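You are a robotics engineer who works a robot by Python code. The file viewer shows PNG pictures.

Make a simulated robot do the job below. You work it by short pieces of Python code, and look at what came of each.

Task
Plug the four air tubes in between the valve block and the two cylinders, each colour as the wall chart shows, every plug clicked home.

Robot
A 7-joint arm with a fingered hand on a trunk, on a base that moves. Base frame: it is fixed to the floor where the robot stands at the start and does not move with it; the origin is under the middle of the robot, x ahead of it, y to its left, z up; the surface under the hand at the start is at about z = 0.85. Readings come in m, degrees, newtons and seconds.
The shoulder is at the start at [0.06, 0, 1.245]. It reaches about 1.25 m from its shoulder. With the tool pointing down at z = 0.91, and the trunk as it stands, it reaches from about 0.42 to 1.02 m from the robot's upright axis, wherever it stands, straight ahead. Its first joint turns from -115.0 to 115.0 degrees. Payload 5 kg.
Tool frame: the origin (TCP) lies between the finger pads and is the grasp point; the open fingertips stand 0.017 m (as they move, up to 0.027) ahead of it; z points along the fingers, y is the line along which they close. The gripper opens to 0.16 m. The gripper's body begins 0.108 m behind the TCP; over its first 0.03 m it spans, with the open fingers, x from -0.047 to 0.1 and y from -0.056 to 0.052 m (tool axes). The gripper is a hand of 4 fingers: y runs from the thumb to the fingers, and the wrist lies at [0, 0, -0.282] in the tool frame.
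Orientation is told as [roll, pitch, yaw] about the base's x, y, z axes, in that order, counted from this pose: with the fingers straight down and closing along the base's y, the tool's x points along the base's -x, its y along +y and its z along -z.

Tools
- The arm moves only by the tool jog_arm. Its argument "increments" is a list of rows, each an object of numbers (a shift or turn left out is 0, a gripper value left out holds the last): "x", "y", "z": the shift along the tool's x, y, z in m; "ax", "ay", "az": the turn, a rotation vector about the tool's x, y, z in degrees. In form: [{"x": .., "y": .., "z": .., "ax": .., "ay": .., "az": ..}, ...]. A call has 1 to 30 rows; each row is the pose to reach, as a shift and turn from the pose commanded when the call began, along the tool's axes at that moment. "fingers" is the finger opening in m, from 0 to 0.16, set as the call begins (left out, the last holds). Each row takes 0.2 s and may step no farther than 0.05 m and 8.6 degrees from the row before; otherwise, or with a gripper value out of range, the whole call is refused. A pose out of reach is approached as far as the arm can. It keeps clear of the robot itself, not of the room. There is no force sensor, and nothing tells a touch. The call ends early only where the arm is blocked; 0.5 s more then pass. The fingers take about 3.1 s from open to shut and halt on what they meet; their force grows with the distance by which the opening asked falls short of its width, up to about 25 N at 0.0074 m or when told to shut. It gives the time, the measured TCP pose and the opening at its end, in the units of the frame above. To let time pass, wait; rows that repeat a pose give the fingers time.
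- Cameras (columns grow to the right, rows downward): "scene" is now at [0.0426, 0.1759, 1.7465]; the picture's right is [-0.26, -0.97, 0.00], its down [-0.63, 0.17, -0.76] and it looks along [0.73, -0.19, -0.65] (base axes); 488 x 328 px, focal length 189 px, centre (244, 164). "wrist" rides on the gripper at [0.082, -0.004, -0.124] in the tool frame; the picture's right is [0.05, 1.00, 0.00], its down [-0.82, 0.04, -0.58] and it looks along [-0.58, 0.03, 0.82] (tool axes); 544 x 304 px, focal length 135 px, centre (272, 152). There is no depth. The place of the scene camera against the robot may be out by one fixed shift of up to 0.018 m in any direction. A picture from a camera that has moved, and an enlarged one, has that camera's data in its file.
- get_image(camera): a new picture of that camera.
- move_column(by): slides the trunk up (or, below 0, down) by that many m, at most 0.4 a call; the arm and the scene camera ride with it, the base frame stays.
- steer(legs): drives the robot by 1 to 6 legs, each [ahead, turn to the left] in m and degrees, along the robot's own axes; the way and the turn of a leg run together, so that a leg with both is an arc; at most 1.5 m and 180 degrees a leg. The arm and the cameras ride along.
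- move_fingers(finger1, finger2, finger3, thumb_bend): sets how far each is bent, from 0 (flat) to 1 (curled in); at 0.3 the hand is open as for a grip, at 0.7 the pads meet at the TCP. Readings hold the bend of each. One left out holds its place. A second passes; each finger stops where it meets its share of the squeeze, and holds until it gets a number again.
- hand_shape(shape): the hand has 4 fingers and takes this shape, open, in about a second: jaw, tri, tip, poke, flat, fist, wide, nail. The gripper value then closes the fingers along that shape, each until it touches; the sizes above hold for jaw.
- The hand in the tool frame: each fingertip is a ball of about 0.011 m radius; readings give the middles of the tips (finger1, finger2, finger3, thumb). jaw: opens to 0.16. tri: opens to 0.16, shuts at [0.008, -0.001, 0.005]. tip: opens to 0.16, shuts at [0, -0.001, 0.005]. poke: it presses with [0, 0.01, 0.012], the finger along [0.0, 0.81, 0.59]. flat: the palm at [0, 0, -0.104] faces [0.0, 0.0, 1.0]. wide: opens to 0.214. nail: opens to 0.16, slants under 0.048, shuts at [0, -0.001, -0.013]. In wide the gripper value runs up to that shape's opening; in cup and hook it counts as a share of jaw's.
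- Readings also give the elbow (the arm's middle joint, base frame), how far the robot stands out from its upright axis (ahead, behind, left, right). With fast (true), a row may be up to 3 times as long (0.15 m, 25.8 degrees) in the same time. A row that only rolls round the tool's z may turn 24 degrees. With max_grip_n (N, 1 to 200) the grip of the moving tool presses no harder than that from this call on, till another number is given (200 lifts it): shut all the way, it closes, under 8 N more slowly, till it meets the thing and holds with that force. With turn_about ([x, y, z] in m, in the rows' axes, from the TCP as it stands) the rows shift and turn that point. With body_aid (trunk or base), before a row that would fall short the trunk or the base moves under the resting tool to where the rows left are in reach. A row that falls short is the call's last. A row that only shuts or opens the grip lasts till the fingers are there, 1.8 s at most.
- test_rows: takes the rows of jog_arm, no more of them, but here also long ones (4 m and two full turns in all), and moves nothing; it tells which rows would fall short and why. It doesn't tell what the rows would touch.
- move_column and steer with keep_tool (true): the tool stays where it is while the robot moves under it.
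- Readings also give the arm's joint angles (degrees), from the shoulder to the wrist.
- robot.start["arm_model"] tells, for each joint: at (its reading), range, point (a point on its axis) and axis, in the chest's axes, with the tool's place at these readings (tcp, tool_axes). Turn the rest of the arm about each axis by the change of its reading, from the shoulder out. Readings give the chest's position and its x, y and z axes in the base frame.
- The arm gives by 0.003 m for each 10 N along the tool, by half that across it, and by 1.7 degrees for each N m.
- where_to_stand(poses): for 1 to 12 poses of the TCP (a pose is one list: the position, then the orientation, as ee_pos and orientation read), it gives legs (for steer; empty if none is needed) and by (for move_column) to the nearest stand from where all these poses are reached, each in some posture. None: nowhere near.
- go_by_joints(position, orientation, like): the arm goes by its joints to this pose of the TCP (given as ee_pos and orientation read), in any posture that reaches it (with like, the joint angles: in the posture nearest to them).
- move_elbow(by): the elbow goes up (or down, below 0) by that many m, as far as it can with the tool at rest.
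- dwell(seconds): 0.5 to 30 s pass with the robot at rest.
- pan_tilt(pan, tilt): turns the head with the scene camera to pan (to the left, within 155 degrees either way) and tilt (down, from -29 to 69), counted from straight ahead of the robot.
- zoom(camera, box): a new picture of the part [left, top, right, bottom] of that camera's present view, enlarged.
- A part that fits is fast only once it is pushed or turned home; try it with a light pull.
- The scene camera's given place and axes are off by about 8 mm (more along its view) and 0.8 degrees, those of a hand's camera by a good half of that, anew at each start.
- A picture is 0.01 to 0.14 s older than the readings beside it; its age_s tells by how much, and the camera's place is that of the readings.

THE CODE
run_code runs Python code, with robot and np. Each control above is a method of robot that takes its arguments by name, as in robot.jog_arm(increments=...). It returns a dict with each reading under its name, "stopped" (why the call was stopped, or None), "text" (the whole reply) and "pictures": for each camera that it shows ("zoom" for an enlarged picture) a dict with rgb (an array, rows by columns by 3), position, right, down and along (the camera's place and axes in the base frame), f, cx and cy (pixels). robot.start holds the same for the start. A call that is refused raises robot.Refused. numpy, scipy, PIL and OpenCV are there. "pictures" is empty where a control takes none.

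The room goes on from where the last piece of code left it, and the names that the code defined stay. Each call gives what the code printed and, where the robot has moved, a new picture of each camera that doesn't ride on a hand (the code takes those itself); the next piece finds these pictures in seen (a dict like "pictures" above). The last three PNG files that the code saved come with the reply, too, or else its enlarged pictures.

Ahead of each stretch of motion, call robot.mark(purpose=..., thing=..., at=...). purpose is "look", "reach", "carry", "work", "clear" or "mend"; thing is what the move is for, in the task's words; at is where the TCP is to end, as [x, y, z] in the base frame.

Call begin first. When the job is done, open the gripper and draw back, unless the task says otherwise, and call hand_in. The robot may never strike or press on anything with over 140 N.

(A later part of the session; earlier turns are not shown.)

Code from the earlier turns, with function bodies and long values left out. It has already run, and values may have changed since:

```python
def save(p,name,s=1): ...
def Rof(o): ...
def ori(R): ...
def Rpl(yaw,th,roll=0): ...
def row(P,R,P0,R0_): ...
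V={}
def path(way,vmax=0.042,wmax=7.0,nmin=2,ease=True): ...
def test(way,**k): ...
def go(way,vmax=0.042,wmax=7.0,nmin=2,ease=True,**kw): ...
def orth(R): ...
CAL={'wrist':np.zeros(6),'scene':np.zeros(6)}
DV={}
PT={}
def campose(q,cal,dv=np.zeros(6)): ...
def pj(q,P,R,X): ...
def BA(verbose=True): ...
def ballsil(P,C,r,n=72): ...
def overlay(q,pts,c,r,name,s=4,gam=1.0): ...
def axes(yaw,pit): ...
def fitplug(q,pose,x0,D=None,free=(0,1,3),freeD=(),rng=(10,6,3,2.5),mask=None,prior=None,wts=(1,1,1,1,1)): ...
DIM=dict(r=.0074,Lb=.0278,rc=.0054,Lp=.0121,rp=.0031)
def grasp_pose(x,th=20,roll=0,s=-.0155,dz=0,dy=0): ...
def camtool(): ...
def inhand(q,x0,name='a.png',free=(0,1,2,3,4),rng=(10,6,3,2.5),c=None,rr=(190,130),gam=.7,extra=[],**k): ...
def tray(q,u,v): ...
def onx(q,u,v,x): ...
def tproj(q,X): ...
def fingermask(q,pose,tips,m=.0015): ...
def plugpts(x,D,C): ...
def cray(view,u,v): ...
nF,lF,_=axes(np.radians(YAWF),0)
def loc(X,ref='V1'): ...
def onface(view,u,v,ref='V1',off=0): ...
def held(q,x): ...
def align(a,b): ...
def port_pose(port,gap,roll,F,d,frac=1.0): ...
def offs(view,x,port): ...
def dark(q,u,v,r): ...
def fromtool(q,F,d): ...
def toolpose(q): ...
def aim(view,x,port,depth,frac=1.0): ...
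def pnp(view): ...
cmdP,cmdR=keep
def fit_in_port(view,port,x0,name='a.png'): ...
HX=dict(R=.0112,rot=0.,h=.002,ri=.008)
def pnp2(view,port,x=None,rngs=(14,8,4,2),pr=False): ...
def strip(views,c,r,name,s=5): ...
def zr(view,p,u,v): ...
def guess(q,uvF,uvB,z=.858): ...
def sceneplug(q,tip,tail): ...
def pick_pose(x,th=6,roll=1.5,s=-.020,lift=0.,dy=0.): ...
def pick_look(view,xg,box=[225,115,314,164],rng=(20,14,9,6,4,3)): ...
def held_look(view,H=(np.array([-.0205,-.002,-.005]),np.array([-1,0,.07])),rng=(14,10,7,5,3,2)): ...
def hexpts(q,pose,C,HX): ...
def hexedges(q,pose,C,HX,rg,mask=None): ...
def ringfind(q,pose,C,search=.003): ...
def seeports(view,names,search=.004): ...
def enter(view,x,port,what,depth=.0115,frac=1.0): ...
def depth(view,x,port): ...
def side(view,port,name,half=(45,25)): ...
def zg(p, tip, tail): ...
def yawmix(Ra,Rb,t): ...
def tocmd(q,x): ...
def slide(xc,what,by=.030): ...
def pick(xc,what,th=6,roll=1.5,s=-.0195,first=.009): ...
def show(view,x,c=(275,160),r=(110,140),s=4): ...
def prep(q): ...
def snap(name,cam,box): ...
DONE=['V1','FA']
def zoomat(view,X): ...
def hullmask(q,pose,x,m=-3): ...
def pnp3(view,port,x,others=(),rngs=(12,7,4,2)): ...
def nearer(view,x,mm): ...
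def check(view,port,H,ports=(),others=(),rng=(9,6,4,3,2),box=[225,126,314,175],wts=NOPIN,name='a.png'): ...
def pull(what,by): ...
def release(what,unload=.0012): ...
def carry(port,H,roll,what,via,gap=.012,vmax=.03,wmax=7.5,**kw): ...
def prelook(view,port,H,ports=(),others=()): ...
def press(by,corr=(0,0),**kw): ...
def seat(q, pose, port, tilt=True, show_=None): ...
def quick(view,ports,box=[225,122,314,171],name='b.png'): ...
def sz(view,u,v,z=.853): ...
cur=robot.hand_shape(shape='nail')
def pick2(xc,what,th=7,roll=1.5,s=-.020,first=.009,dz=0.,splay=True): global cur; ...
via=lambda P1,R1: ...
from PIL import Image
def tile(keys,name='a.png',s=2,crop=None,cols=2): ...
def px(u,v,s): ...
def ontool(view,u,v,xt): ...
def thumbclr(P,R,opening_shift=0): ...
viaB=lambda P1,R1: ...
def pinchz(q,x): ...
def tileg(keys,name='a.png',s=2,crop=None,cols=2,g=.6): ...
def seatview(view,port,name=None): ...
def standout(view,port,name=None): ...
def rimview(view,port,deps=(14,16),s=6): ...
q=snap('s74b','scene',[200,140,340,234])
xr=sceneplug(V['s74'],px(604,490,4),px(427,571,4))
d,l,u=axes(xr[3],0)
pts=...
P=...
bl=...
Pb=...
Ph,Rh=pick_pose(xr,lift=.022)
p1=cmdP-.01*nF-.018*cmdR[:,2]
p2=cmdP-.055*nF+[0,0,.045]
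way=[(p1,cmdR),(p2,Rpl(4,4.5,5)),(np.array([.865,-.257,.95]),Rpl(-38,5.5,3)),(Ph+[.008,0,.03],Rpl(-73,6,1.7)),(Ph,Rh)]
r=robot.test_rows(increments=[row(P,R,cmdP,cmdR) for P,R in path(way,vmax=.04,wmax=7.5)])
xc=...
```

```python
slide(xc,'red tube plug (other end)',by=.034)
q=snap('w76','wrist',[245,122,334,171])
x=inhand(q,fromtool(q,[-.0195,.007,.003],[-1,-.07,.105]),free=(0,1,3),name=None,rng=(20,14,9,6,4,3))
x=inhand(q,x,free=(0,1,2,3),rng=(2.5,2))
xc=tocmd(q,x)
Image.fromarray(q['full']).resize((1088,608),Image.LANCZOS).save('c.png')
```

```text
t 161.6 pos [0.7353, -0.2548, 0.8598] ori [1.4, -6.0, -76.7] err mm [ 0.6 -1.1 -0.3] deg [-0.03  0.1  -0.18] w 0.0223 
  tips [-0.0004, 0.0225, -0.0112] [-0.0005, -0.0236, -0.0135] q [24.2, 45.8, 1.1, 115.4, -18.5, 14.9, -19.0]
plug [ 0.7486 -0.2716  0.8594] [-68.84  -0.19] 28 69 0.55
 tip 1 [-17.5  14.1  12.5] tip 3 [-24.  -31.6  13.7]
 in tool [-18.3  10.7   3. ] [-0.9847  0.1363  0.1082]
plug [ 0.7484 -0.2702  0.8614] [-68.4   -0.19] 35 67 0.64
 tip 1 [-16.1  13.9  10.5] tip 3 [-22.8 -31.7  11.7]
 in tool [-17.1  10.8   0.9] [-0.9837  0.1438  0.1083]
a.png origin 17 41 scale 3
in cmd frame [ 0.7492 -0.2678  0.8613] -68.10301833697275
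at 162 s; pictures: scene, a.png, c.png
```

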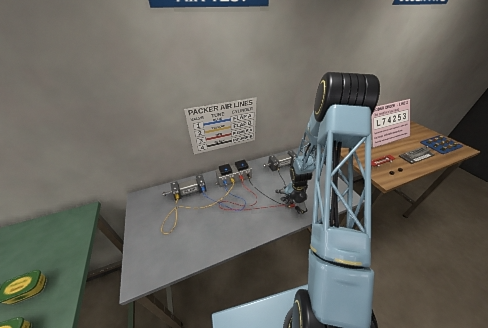

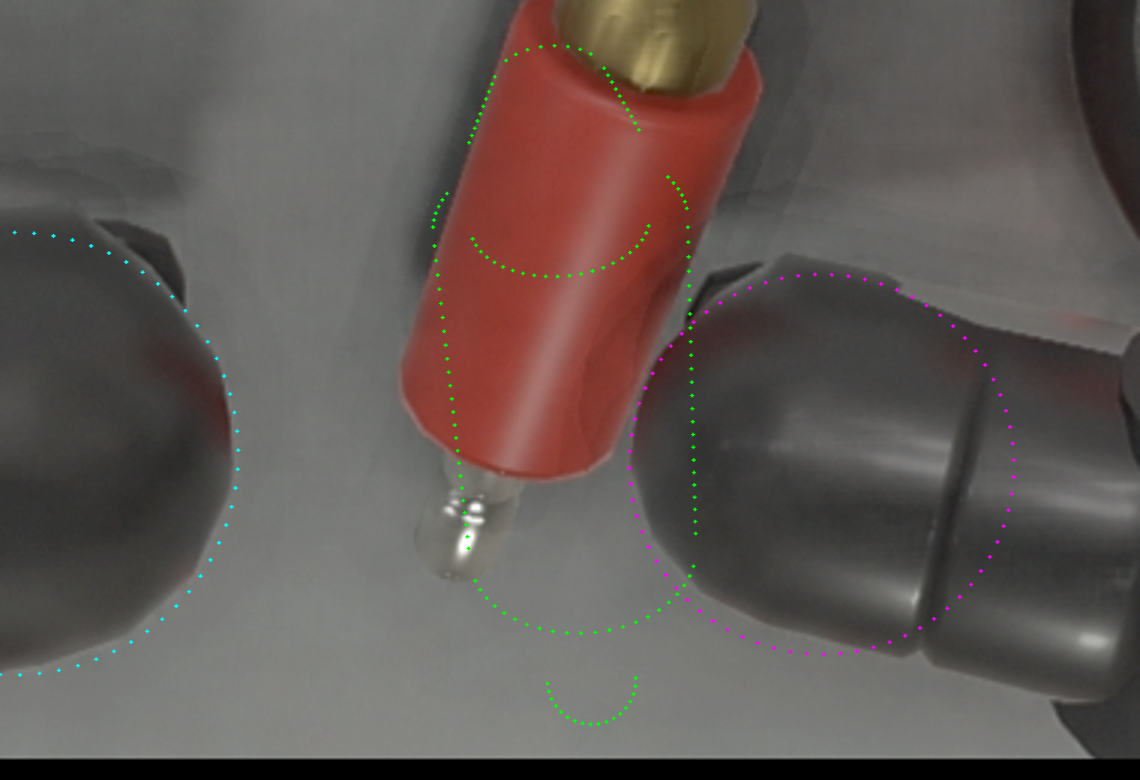

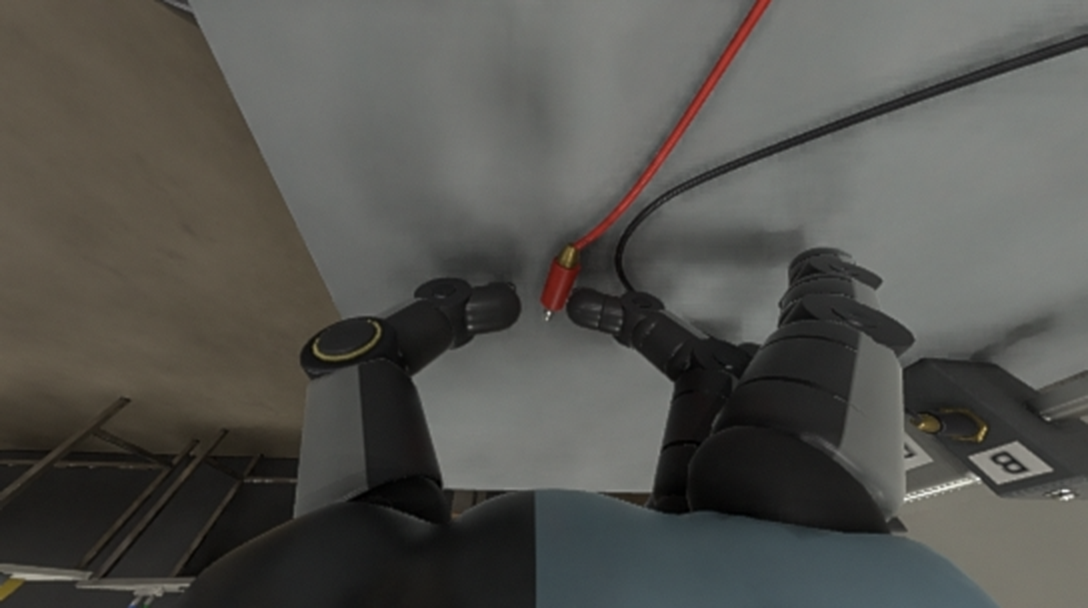

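```python
q=snap('w76','wrist',[245,112,334,161])
x=inhand(q,fromtool(q,[-.0075,.0055,.003],[-1,-.22,.105]),free=(0,1,3),name=None,rng=(20,14,9,6,4,3))
x=inhand(q,x,free=(0,1,2,3),rng=(3,2.5,2))
xc=tocmd(q,x)
d,l,u=axes(xc[3],0)
for (a,b) in ((340,586),(400,565),(425,548),(443,520),(452,470),(448,400),(428,320),(380,170)):
    p=sz('s74',*px(a,b,4),z=.852);v=p-xc[:3];print((a,b),'s,l',np.round([v@d*1e3,v@l*1e3],1))
```

```text
plug [ 0.7408 -0.2612  0.858 ] [-88.13  -0.39] 101 132 0.53
 tip 1 [-10.6  15.   13.7] tip 3 [ -1.6 -30.2  15. ]
 in tool [-6.3  5.3  2.9] [-0.9747 -0.1987  0.1027]
plug [ 0.741  -0.2618  0.8573] [-88.21  -0.39] 114 131 0.5
 tip 1 [-11.2  14.8  14.5] tip 3 [ -2.1 -30.4  15.8]
 in tool [-6.8  5.4  3.7] [-0.9744 -0.2001  0.1026]
a.png origin 18 46 scale 3
in cmd frame [ 0.7417 -0.2594  0.8573] -87.9128244681176
(340, 586) s,l [-48.5  27.9]
(400, 565) s,l [-31.9  29.5]
(425, 548) s,l [-23.9  32.4]
(443, 520) s,l [-15.9  38.8]
(452, 470) s,l [-6.9 52. ]
(448, 400) s,l [ 2.1 72.2]
(428, 320) s,l [ 8.9 97.1]
(380, 170) s,l [ 19.7 146.9]
at 162 s; pictures: a.png
```

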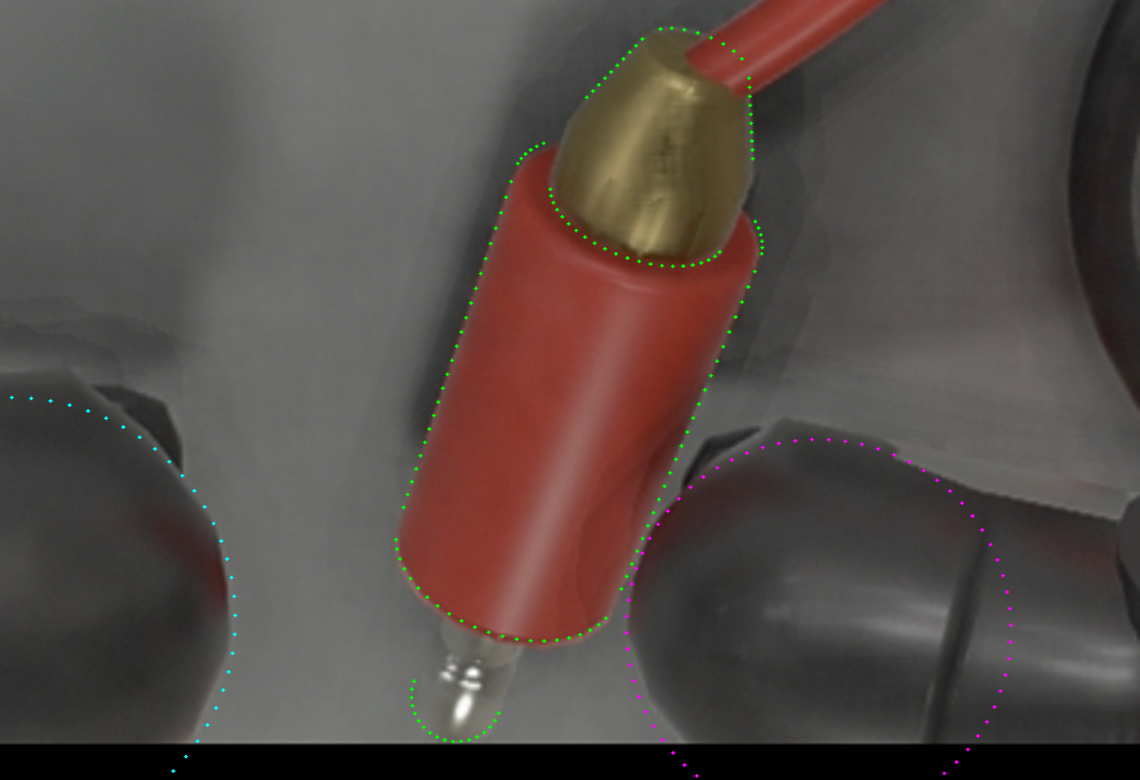

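```python
r=pick2(xc,'red tube plug (other end)',th=7.5,roll=1.5,s=-.0207,first=.006,splay=True)
H77=held_look('w77',(np.array([-.0205,-.001,-.002]),np.array([-1,0,.11])))
print(H77,pinchz(V['w77'],fromtool(V['w77'],*H77)))
Image.fromarray(V['w77']['full']).resize((1088,608),Image.LANCZOS).save('c.png')
```

```text
t 162.7 pos [0.7426, -0.2416, 0.8495] ori [1.4, -7.4, -88.2] err mm [-0.5 -1.3 -1.5] deg [ 0.09  0.12 -0.1 ] w 0.0223 
  tips [-0.0004, 0.0225, -0.0112] [-0.0005, -0.0236, -0.0135] q [17.2, 47.2, -4.1, 114.6, -13.4, 14.6, -8.9]
t 163.8 pos [0.7424, -0.2418, 0.8496] ori [1.4, -7.5, -88.1] err mm [-0.7 -1.5 -1.4] deg [-0.01  0.11 -0.  ] w 0.0111 
  tips [-0.0007, 0.0143, -0.0128] [0.0, -0.0189, -0.0139] q [17.2, 47.2, -4.1, 114.6, -13.5, 14.6, -8.9]
t 164.7 pos [0.7426, -0.2405, 0.8633] ori [1.5, -7.5, -88.1] err mm [-0.5 -0.2  0.3] deg [-0.    0.01  0.01] w 0.0089 
  tips [-0.0007, 0.0143, -0.0128] [0.0, -0.0189, -0.0139] q [17.4, 45.8, -3.9, 115.0, -13.4, 15.5, -9.1]
t 165.8 pos [0.7432, -0.2415, 0.8768] ori [1.4, -7.4, -88.1] err mm [ 0.1 -1.2 -0.2] deg [ 0.09  0.12 -0.  ] w 0.0068 
  tips [0.0002, 0.0117, -0.0113] [0.0001, -0.0172, -0.0148] q [17.6, 44.3, -3.7, 115.2, -13.3, 16.8, -9.4]
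[0.02, 0.74, 0.02, 0.58]
plug [ 0.7412 -0.2648  0.8823] [-87.98   1.26] 57 73 0.51
 tip 1 [-24.   12.9   7.3] tip 3 [-24.3 -16.   10.1]
 in tool [-22.9  -1.4  -1.7] [-0.994   0.0009  0.1094]
plug [ 0.7411 -0.2631  0.8839] [-87.9    0.52] 67 72 0.34
 tip 1 [-22.4  13.1   5.5] tip 3 [-22.7 -15.9   8.3]
 in tool [-21.4  -1.4  -3.5] [-0.9925  0.0019  0.1221]
a.png origin 81 47 scale 3
(array([-0.0214, -0.0014, -0.0035]), array([-0.9925,  0.0019,  0.1221])) (np.float64(-6.082790798681462), np.float64(0.12214405260710119))
at 167 s; pictures: scene, a.png, c.png
```

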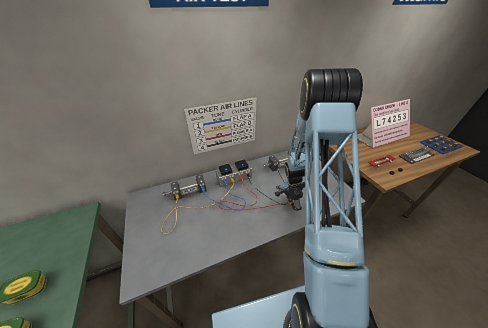

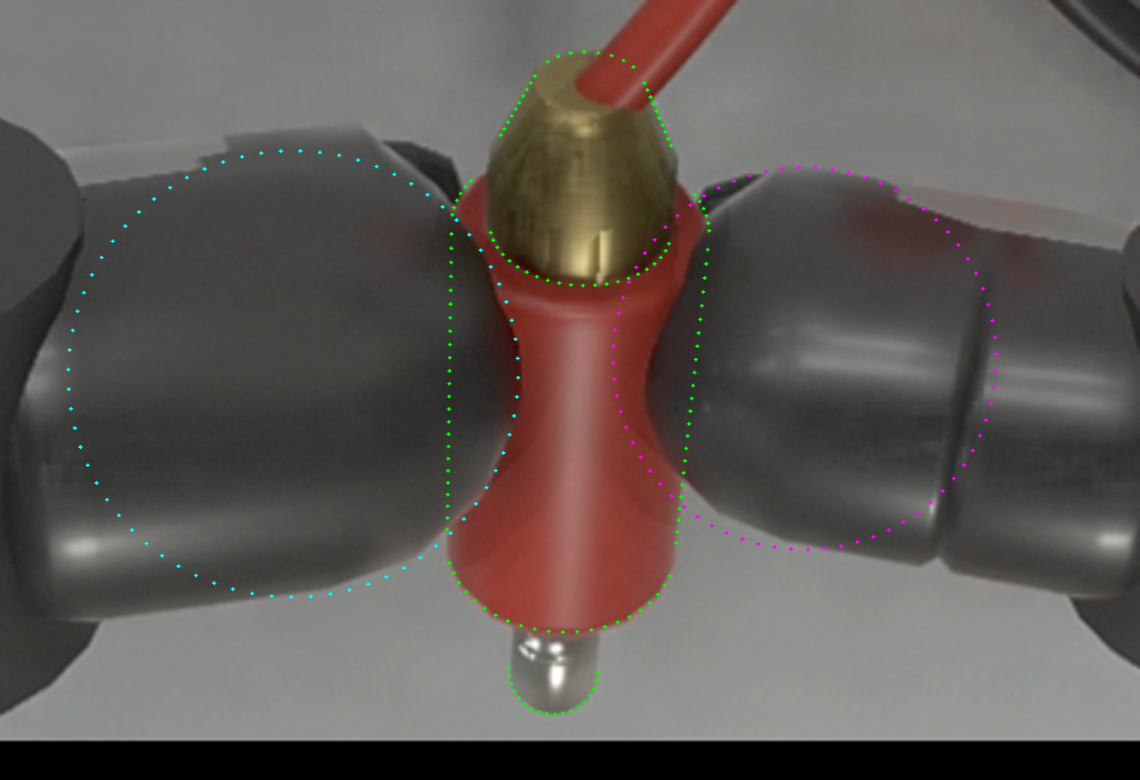

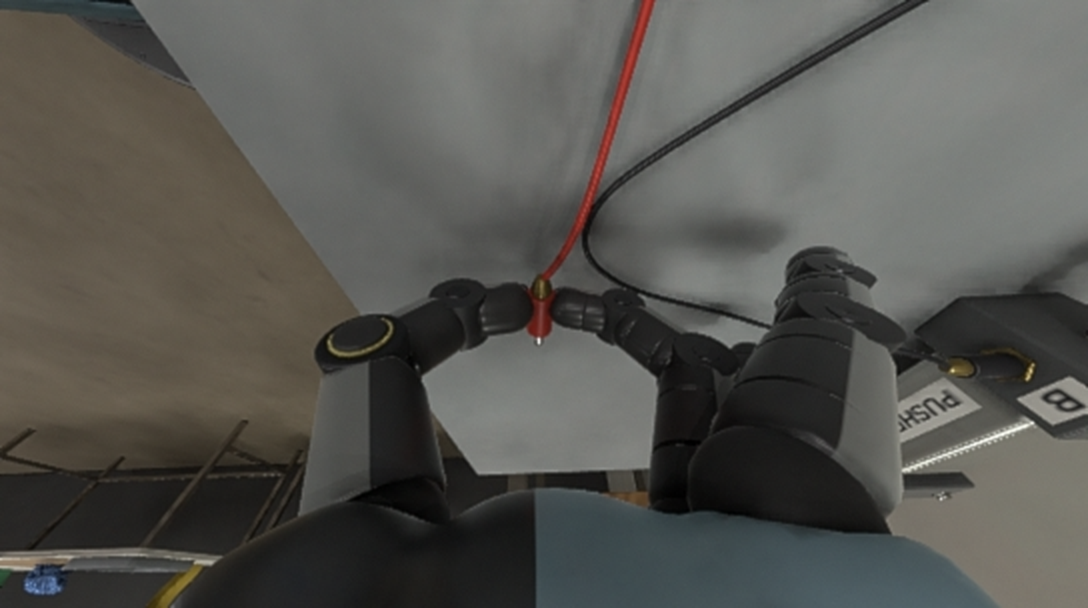

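```python
H77n=(np.array([-.0222,-.0014,-.0024]),np.array([-.9932,.0015,.116]))
for roll in (20,24):
    Pf,Rf=port_pose('PA',-.027,roll,*H77n)
    r=robot.where_to_stand(poses=[list(map(float,Pf))+list(map(float,ori(Rf)))]);print(roll,np.round(Pf,3),r['text'])
P1,R1=port_pose('PA',.012,22,*H77n)
Pm=P1-np.array([.105,0,0])-.045*nF+[0,0,.022]
way=[(cmdP+[.012,-.04,.045],Rpl(-76,7,4)),(np.array([.805,-.365,.95]),Rpl(-35,7,13)),(Pm,R1)]
print(P1,Pm);r=test(way,vmax=.03,wmax=7.5)
print(cur['stands out'],cur['robot x, y, heading'])
```

```text
20 [ 1.053 -0.41   0.891] legs: [[0.0, -18.4], [0.2372, 0.0], [0.0, 18.4]]
by: 0.0
24 [ 1.053 -0.409  0.891] legs: [[0.0, -18.4], [0.2372, 0.0], [0.0, 18.4]]
by: 0.0
[ 1.0145 -0.415   0.891 ] [ 0.8649 -0.4213  0.913 ]
14 rows every row is in reach
fingertips at the last pose, as now bent (base frame): [[0.818, -0.317, 0.969], [0.862, -0.415, 0.928], [0.877, -0.31, 0.975], [0.866, -0.443, 0.92]]
[0.752, 0.31, 0.35, 0.35] [0.1303, 0.0006, -0.2]
at 167 s; pictures: scene
```

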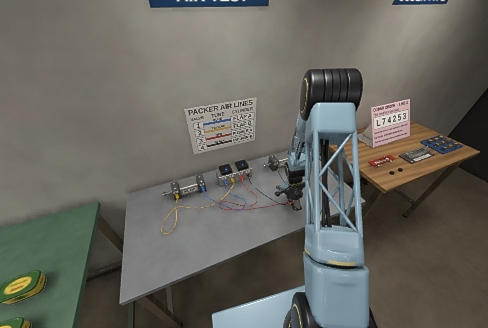

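```python
Pf,Rf=port_pose('PA',-.028,22,*H77n)
for st in (.06,.08,.10,.12):
    o=np.array([st,0,0])
    rows=[row(P,R,cmdP,cmdR) for P,R in way[:2]+[(P1-o-.045*nF+[0,0,.022],R1),(P1-o,R1),(Pf-o,Rf)]]
    print(st,robot.test_rows(increments=rows)['text'].split('\n')[0])
q=snap('s77','scene',[100,170,400,328]);save(q,'a.png',1)
print(q['rgb'].shape,q['f'])
```

```text
0.06 every row is in reach
0.08 every row is in reach
0.1 every row is in reach
0.12 every row is in reach
(948, 1800, 3) 1132.1999999999998
at 167 s; pictures: scene, a.png
```

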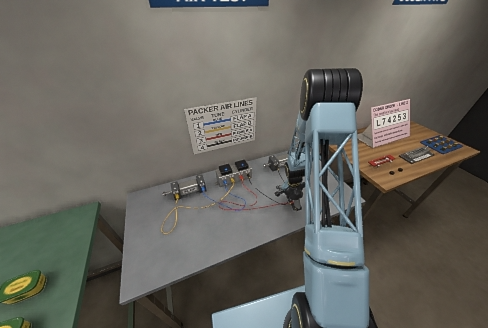

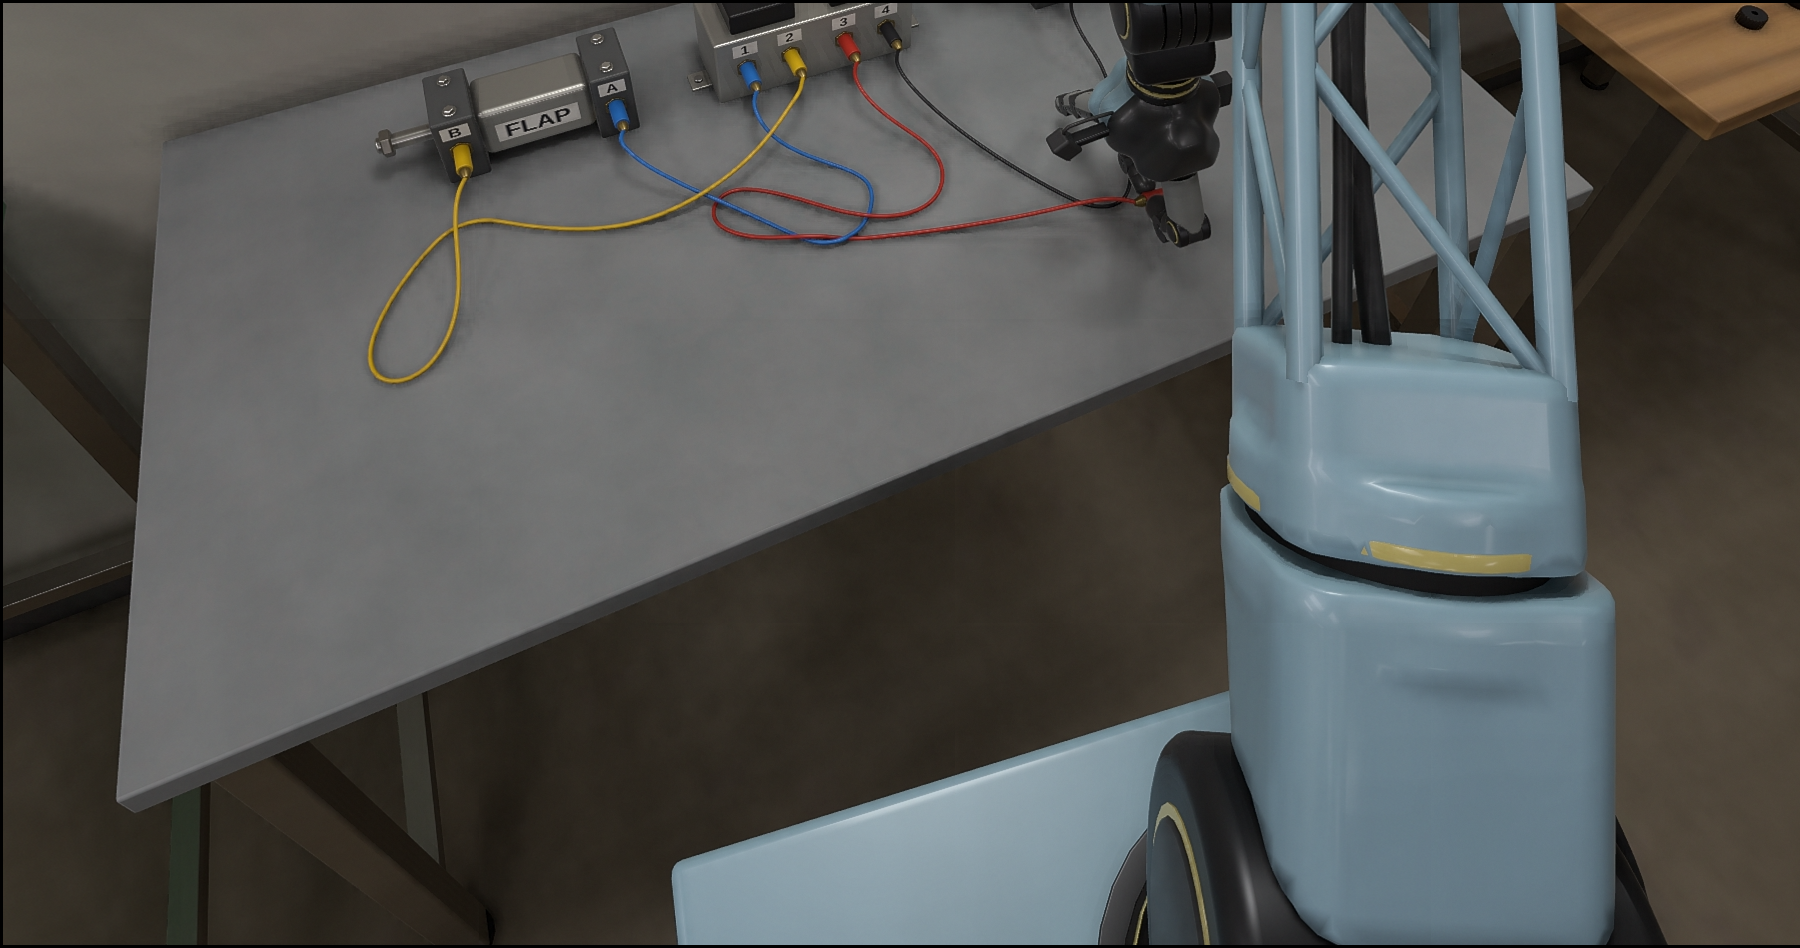

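```python
Pm=P1-np.array([.10,0,0])-.045*nF+[0,0,.022]
way=[(cmdP+[.012,-.04,.045],Rpl(-76,7,4)),(np.array([.807,-.365,.95]),Rpl(-35,7,13)),(Pm,R1)]
robot.mark(purpose='carry',thing='red tube plug to pusher port A',at=list(map(float,P1)))
go(way,vmax=.03,wmax=7.5)
b0=np.array(cur['robot x, y, heading']);e0=np.array(cur['ee_pos']);o0=Rof(cur['orientation'])
if not cur['stopped'] and cur['bend'][1]<.78:
    cur=robot.steer(legs=[[.10,0]]);print(cur['text'])
    b1=np.array(cur['robot x, y, heading']);Rz=Rof([0,0,b1[2]-b0[2]])
    cmdP=np.r_[b1[:2],0]+Rz@(cmdP-np.r_[b0[:2],0]);cmdR=Rz@cmdR
    print('cmd',cmdP,'err',np.round((np.array(cur['ee_pos'])-cmdP)*1e3,1),ori(cmdR))
    H78=held_look('w78',H77n,rng=(8,6,4,3,2.5,2))
    Image.fromarray(V['w78']['full']).resize((1088,608),Image.LANCZOS).save('c.png')
```

```text
t 169.9 pos [0.8678, -0.423, 0.9118] ori [22.3, -6.0, 5.3] err mm [-2.1 -1.7 -1.2] deg [ 0.15  0.16 -0.17] w 0.131 
  tips [0.0002, 0.0117, -0.0113] [0.0001, -0.0172, -0.0148] q [62.2, 73.1, 48.8, 66.5, -28.9, 65.6, -118.9]
time_s: 171.4
ee_pos: [0.9681, -0.4222, 0.9122]
orientation: [22.1, -6.1, 5.7]
width: 0.131
shape: fingers
bend: [0.01, 0.74, 0.01, 0.58]
fingertips: [[0.0305, 0.1267, -0.0162], [0.0002, 0.0117, -0.0113], [-0.0305, 0.126, -0.016], [0.0001, -0.0172, -0.0148]]
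joint angles: [62.2, 73.1, 48.8, 66.5, -29.0, 65.6, -119.1]
elbow: [0.5458, -0.4163, 1.3628]
trunk travel left (down, up): [-0.6, 0.39]
robot x, y, heading: [0.231, -0.0017, -0.2]
stands out: [0.783, 0.31, 0.35, 0.594]
chest position: [0.2303, -0.0007, 1.2445]
chest axes: [[1.0, 0.0005, 0.0001], [-0.0005, 1.0, 0.0001], [-0.0001, -0.0001, 1.0]]
head pan, tilt: [-14.9, 40.7]
cmd [-0.5087 -0.4236 -0.913 ] err [1476.8    1.4 1825.2] [-157.8613    6.1422  174.5153]
plug [ 0.9931 -0.4238  0.9175] [8.13 0.01] 60 72 0.57
 tip 1 [-23.2  10.   10.7] tip 3 [-23.5 -18.1   3.1]
 in tool [-22.1  -1.6  -2.5] [-0.9933  0.0001  0.1154]
plug [ 0.9926 -0.424   0.918 ] [8.04 0.21] 66 71 0.48
 tip 1 [-22.7  10.1  10.3] tip 3 [-22.9 -18.    2.7]
 in tool [-21.7  -1.5  -3. ] [-0.9938 -0.0001  0.1116]
a.png origin 80 46 scale 3
at 171 s; pictures: scene, a.png, c.png
```

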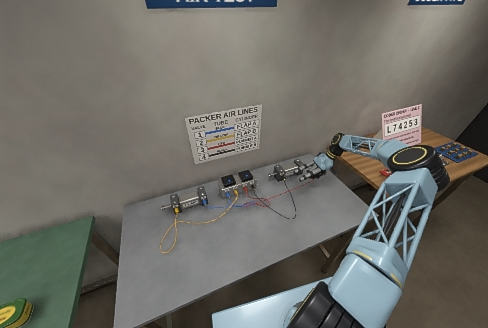

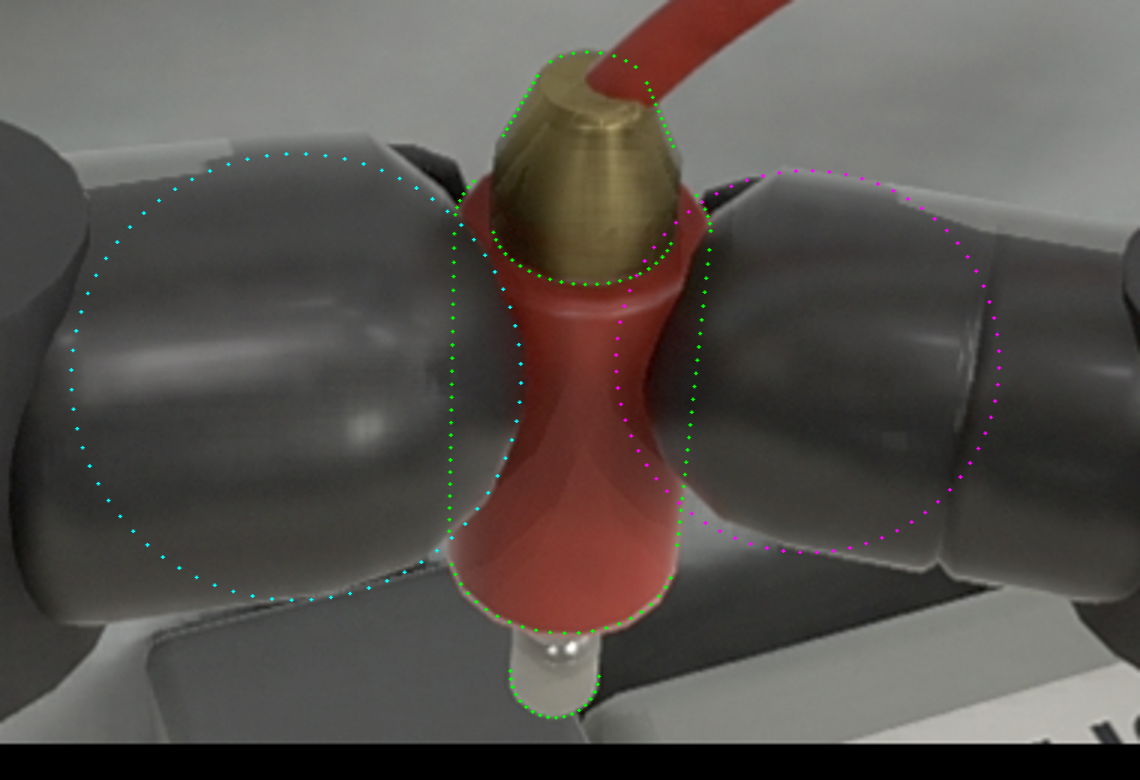

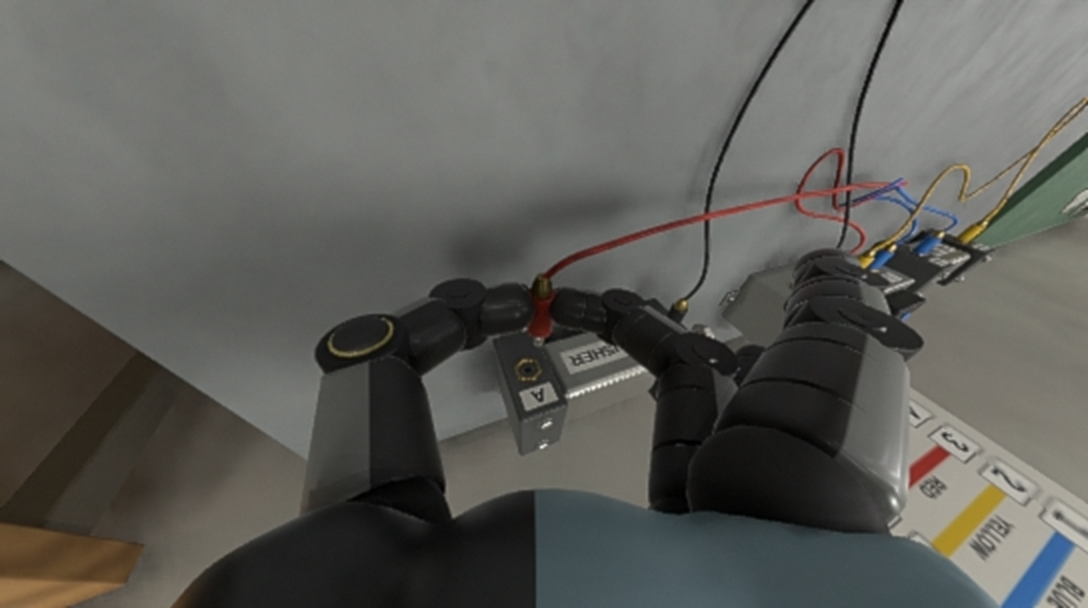

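```python
cmdP=Pm+np.r_[(b1-b0)[:2],0];cmdR=R1.copy()
print('err',np.round((np.array(cur['ee_pos'])-cmdP)*1e3,1),ori(cmdR),cur['orientation'])
V['w78']['cmdP']=cmdP.copy();V['w78']['cmdR']=cmdR.copy()
q=snap('s78','scene',[190,155,335,230]);save(q,'a.png',2)
```

```text
err [-2.6  1.4 -0.8] [22.1387 -6.1422  5.4847] [22.1, -6.1, 5.7]
at 171 s; pictures: a.png
```

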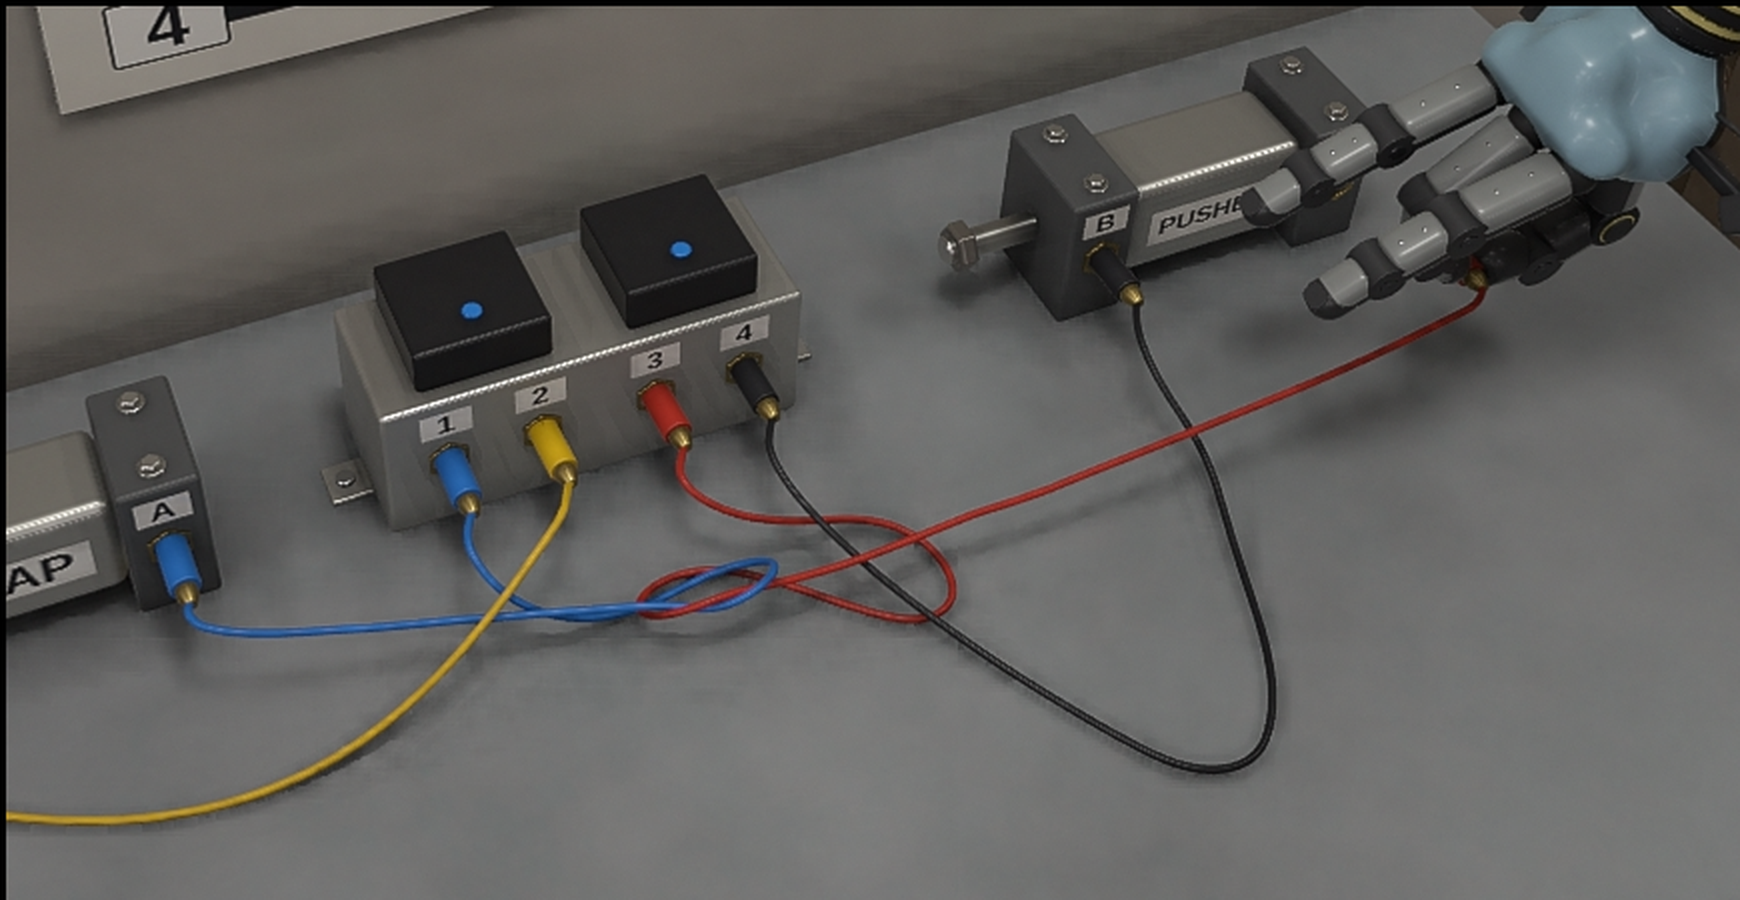

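```python
cmdP=cmdP+np.array([-.0005,.0017,0])
r=carry('PA',(np.array([-.022,-.0015,-.0026]),H78[1]),22,'red tube plug to pusher port A',via=lambda P1,R1:[(P1-.016*nF+[0,0,.003],R1)],vmax=.016)
if r is not None: x79=prelook('w79','PA',H78,ports=(),others=());print(pinchz(V['w79'],x79))
```

```text
every row is in reach
t 172.8 pos [1.0132, -0.415, 0.8917] ori [22.1, -5.9, 5.8] err mm [-1.2 -2.4 -0.3] deg [-0.03  0.04  0.13] w 0.131 
  tips [0.0002, 0.0117, -0.0113] [0.0001, -0.0172, -0.0148] q [56.9, 77.2, 48.1, 57.9, -28.8, 67.8, -119.5]
fingers [0.01, 0.74, 0.01, 0.58]
plug [ 1.037  -0.4135  0.8933] [7.24 2.71] 58 73 0.49
 tip 1 [-25.    8.8  13.3] tip 3 [-25.3 -19.3   5.7]
 in tool [-24.2  -1.3  -0.6] [-0.9978  0.0043  0.0657]
PA [257.1 309.2] score 29.8 pred diff [-2.6  0.3]
dv [-0.08  0.53  0.09 -0.   -0.    0.01]
w79 dv [ 0.35  0.77 -0.31  0.01 -0.01  0.  ] hex n [54] rms [0.65]
tool-cmd [-1.3 -0.9 -1.7]
tip - hole (in, left, up) mm [-10.89   1.97  -1.36] angle (left, up) [-0.83  2.72]
a.png origin 67 0 scale 3
(np.float64(-2.2391513540583294), np.float64(0.0657104177303132))
at 173 s; pictures: scene, a.png, c.png
```

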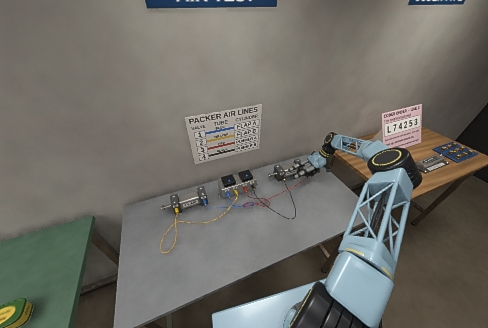

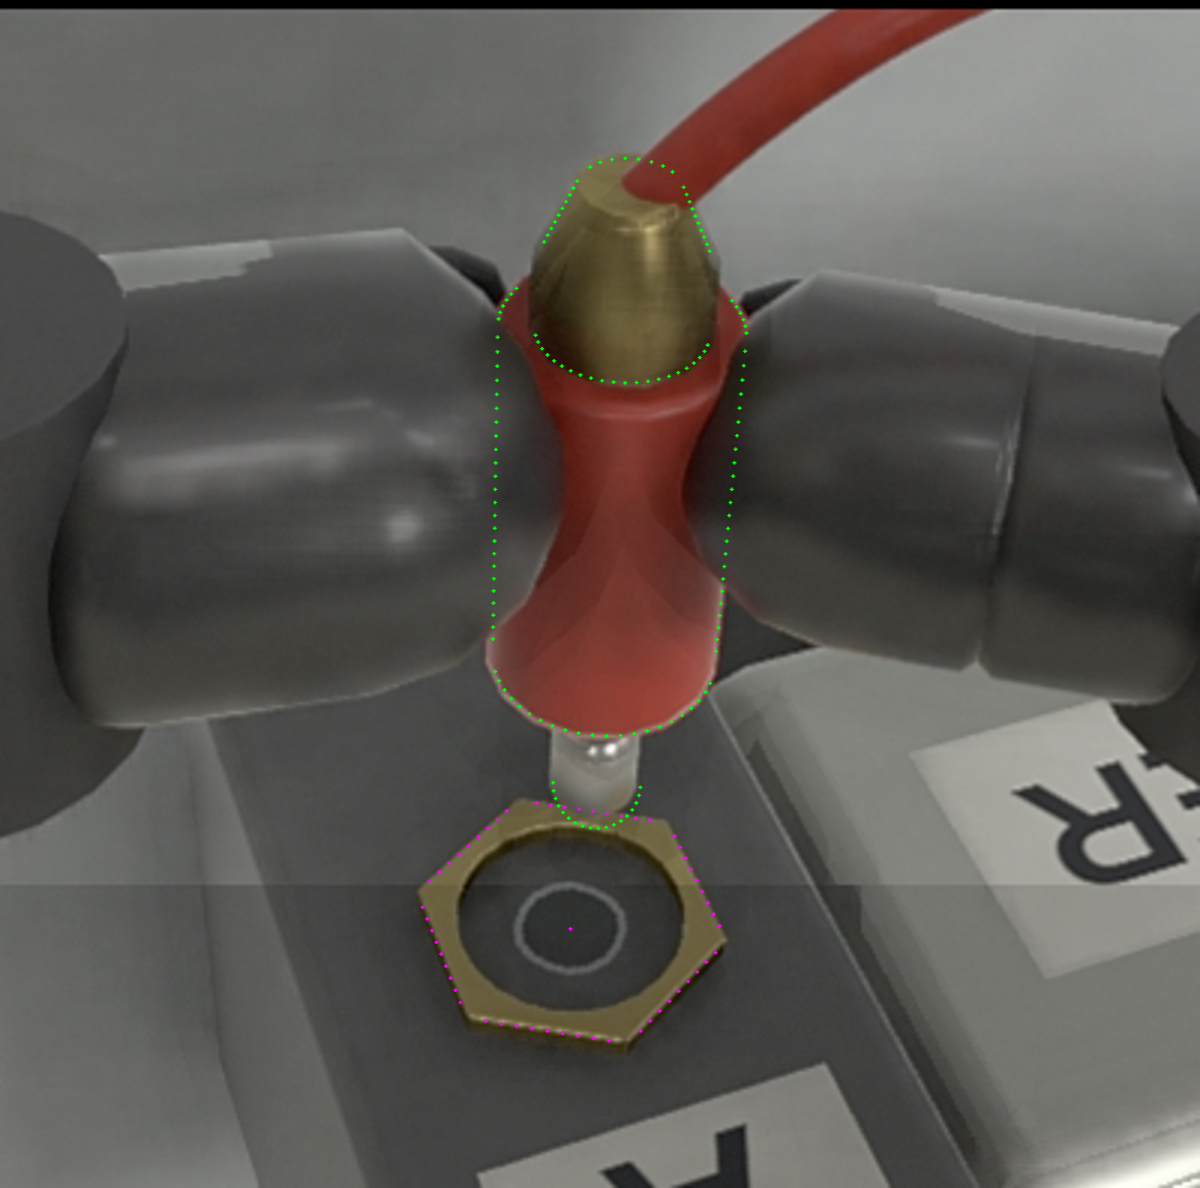

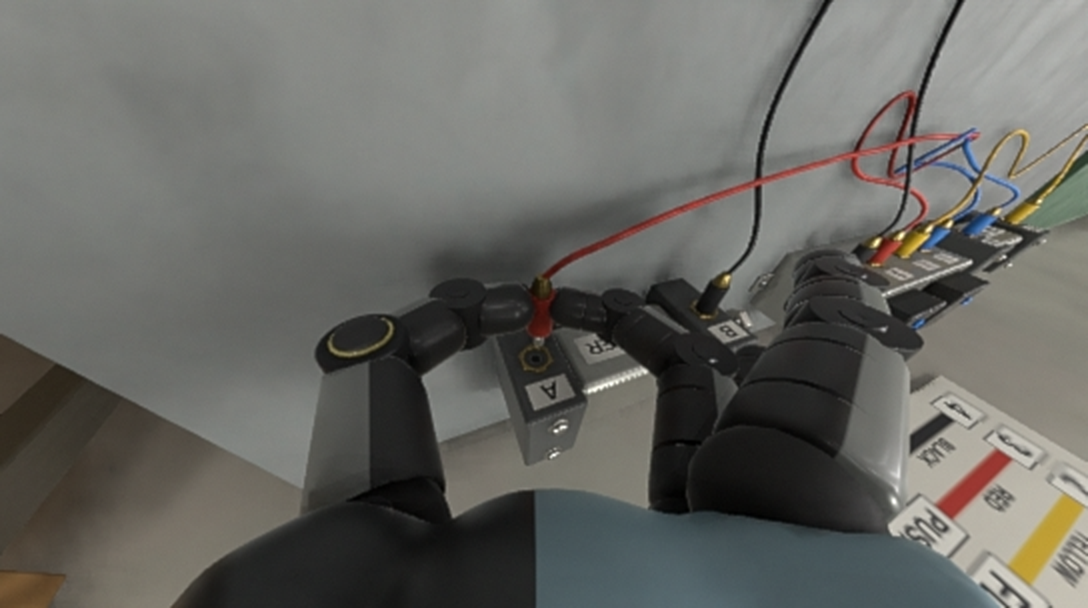

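```python
q=V['w79'];xh=fromtool(q,np.array([-.02195,-.0015,-.0027]),np.array([-.9936,0.0,.113]))
print(pinchz(q,xh));offs('w79',xh,'PA')
ps=campose(q,CAL['wrist'],DV['w79']);p0=campose(q,CAL['wrist'])
overlay(q,[np.vstack([pj(q,*p0,c) for c in plugpts(xh,DIM,p0[0])]),np.vstack(hexpts(q,ps,PT['PA'],HX)+[pj(q,*ps,PT['PA'])])],(267,198),(150,170),'a.png',3,.7)
```

```text
(np.float64(-5.196326489533025), np.float64(0.11299943726420396))
tip - hole (in, left, up) mm [-13.37   1.34  -0.5 ] angle (left, up) [-0.04  0.11]
a.png origin 117 28 scale 3
at 173 s; pictures: a.png
```

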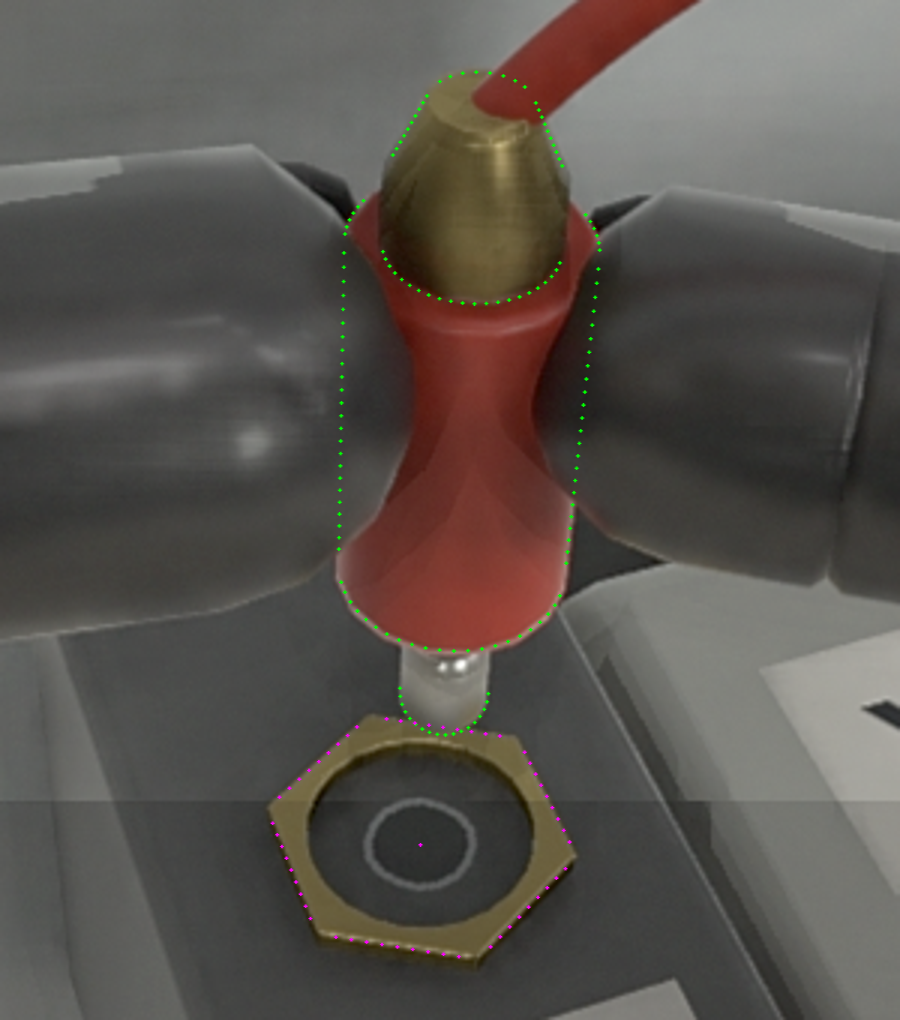

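```python
H79=held(q,xh)
enter('w79',xh,'PA','red tube plug into pusher port A')
x80=check('w80','PA',H79,ports=(),others=(),box=[225,124,314,173],rng=(6,4,3,2))
```

```text
tip - hole (in, left, up) mm [-13.37   1.34  -0.5 ] angle (left, up) [-0.04  0.11]
t 174.3 pos [1.0342, -0.4105, 0.8915] ori [22.1, -6.1, 5.6] err mm [-5.  -0.1 -1. ] deg [ 0.01 -0.27 -0.1 ] w 0.131 
  tips [0.0002, 0.0117, -0.0113] [0.0001, -0.0172, -0.0148] q [54.0, 78.9, 47.9, 52.5, -28.5, 70.1, -119.9]
plug [ 1.0591 -0.4107  0.8949] [ 8.41 -0.7 ] 47 52 0.36
 tip 1 [-24.4   9.3  12.1] tip 3 [-24.8 -18.8   4.5]
 in tool [-23.   -1.4  -0.5] [-0.9917  0.0028  0.1288]
w80 dv [-1.04 -0.5  -1.71  0.    0.   -0.  ] hex n [24] rms [0.34]
tool-cmd [-4.2 -0.9 -1.8]
tip - hole (in, left, up) mm [ 9.93  0.9  -2.14] angle (left, up) [ 0.34 -0.71]
depth on axis 7.6
a.png origin 120 68 scale 3
at 174 s; pictures: scene, a.png
```

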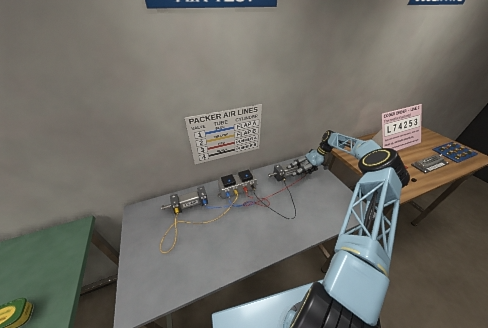

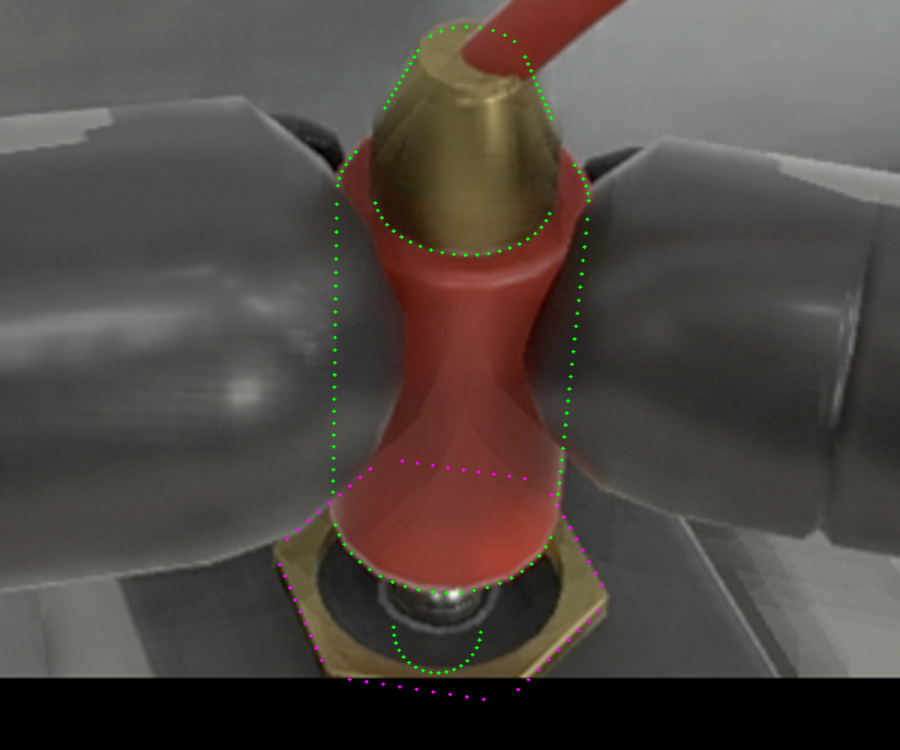

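```python
robot.mark(purpose='work',thing='press red tube plug home in pusher port A',at=list(map(float,cmdP+.013*nF)))
press(.0130,(0,.0004))
snap('w81','wrist',[225,126,314,175])
tileg(['w80','w81'],crop=(160,20,390,294),s=2)
print(np.round((V['w81']['position']-np.array(V['w80']['position']))@nF*1e3,1))
```

```text
t 176.0 pos [1.0458, -0.4101, 0.8895] ori [22.1, -6.0, 5.6] err mm [-6.2 -1.5 -3.4] deg [-0.   -0.17 -0.1 ] w 0.131 
  tips [0.0002, 0.0117, -0.0113] [0.0002, -0.0174, -0.0137] q [52.5, 79.8, 47.9, 49.5, -28.3, 71.4, -120.1]
11.2
at 176 s; pictures: scene, a.png
```

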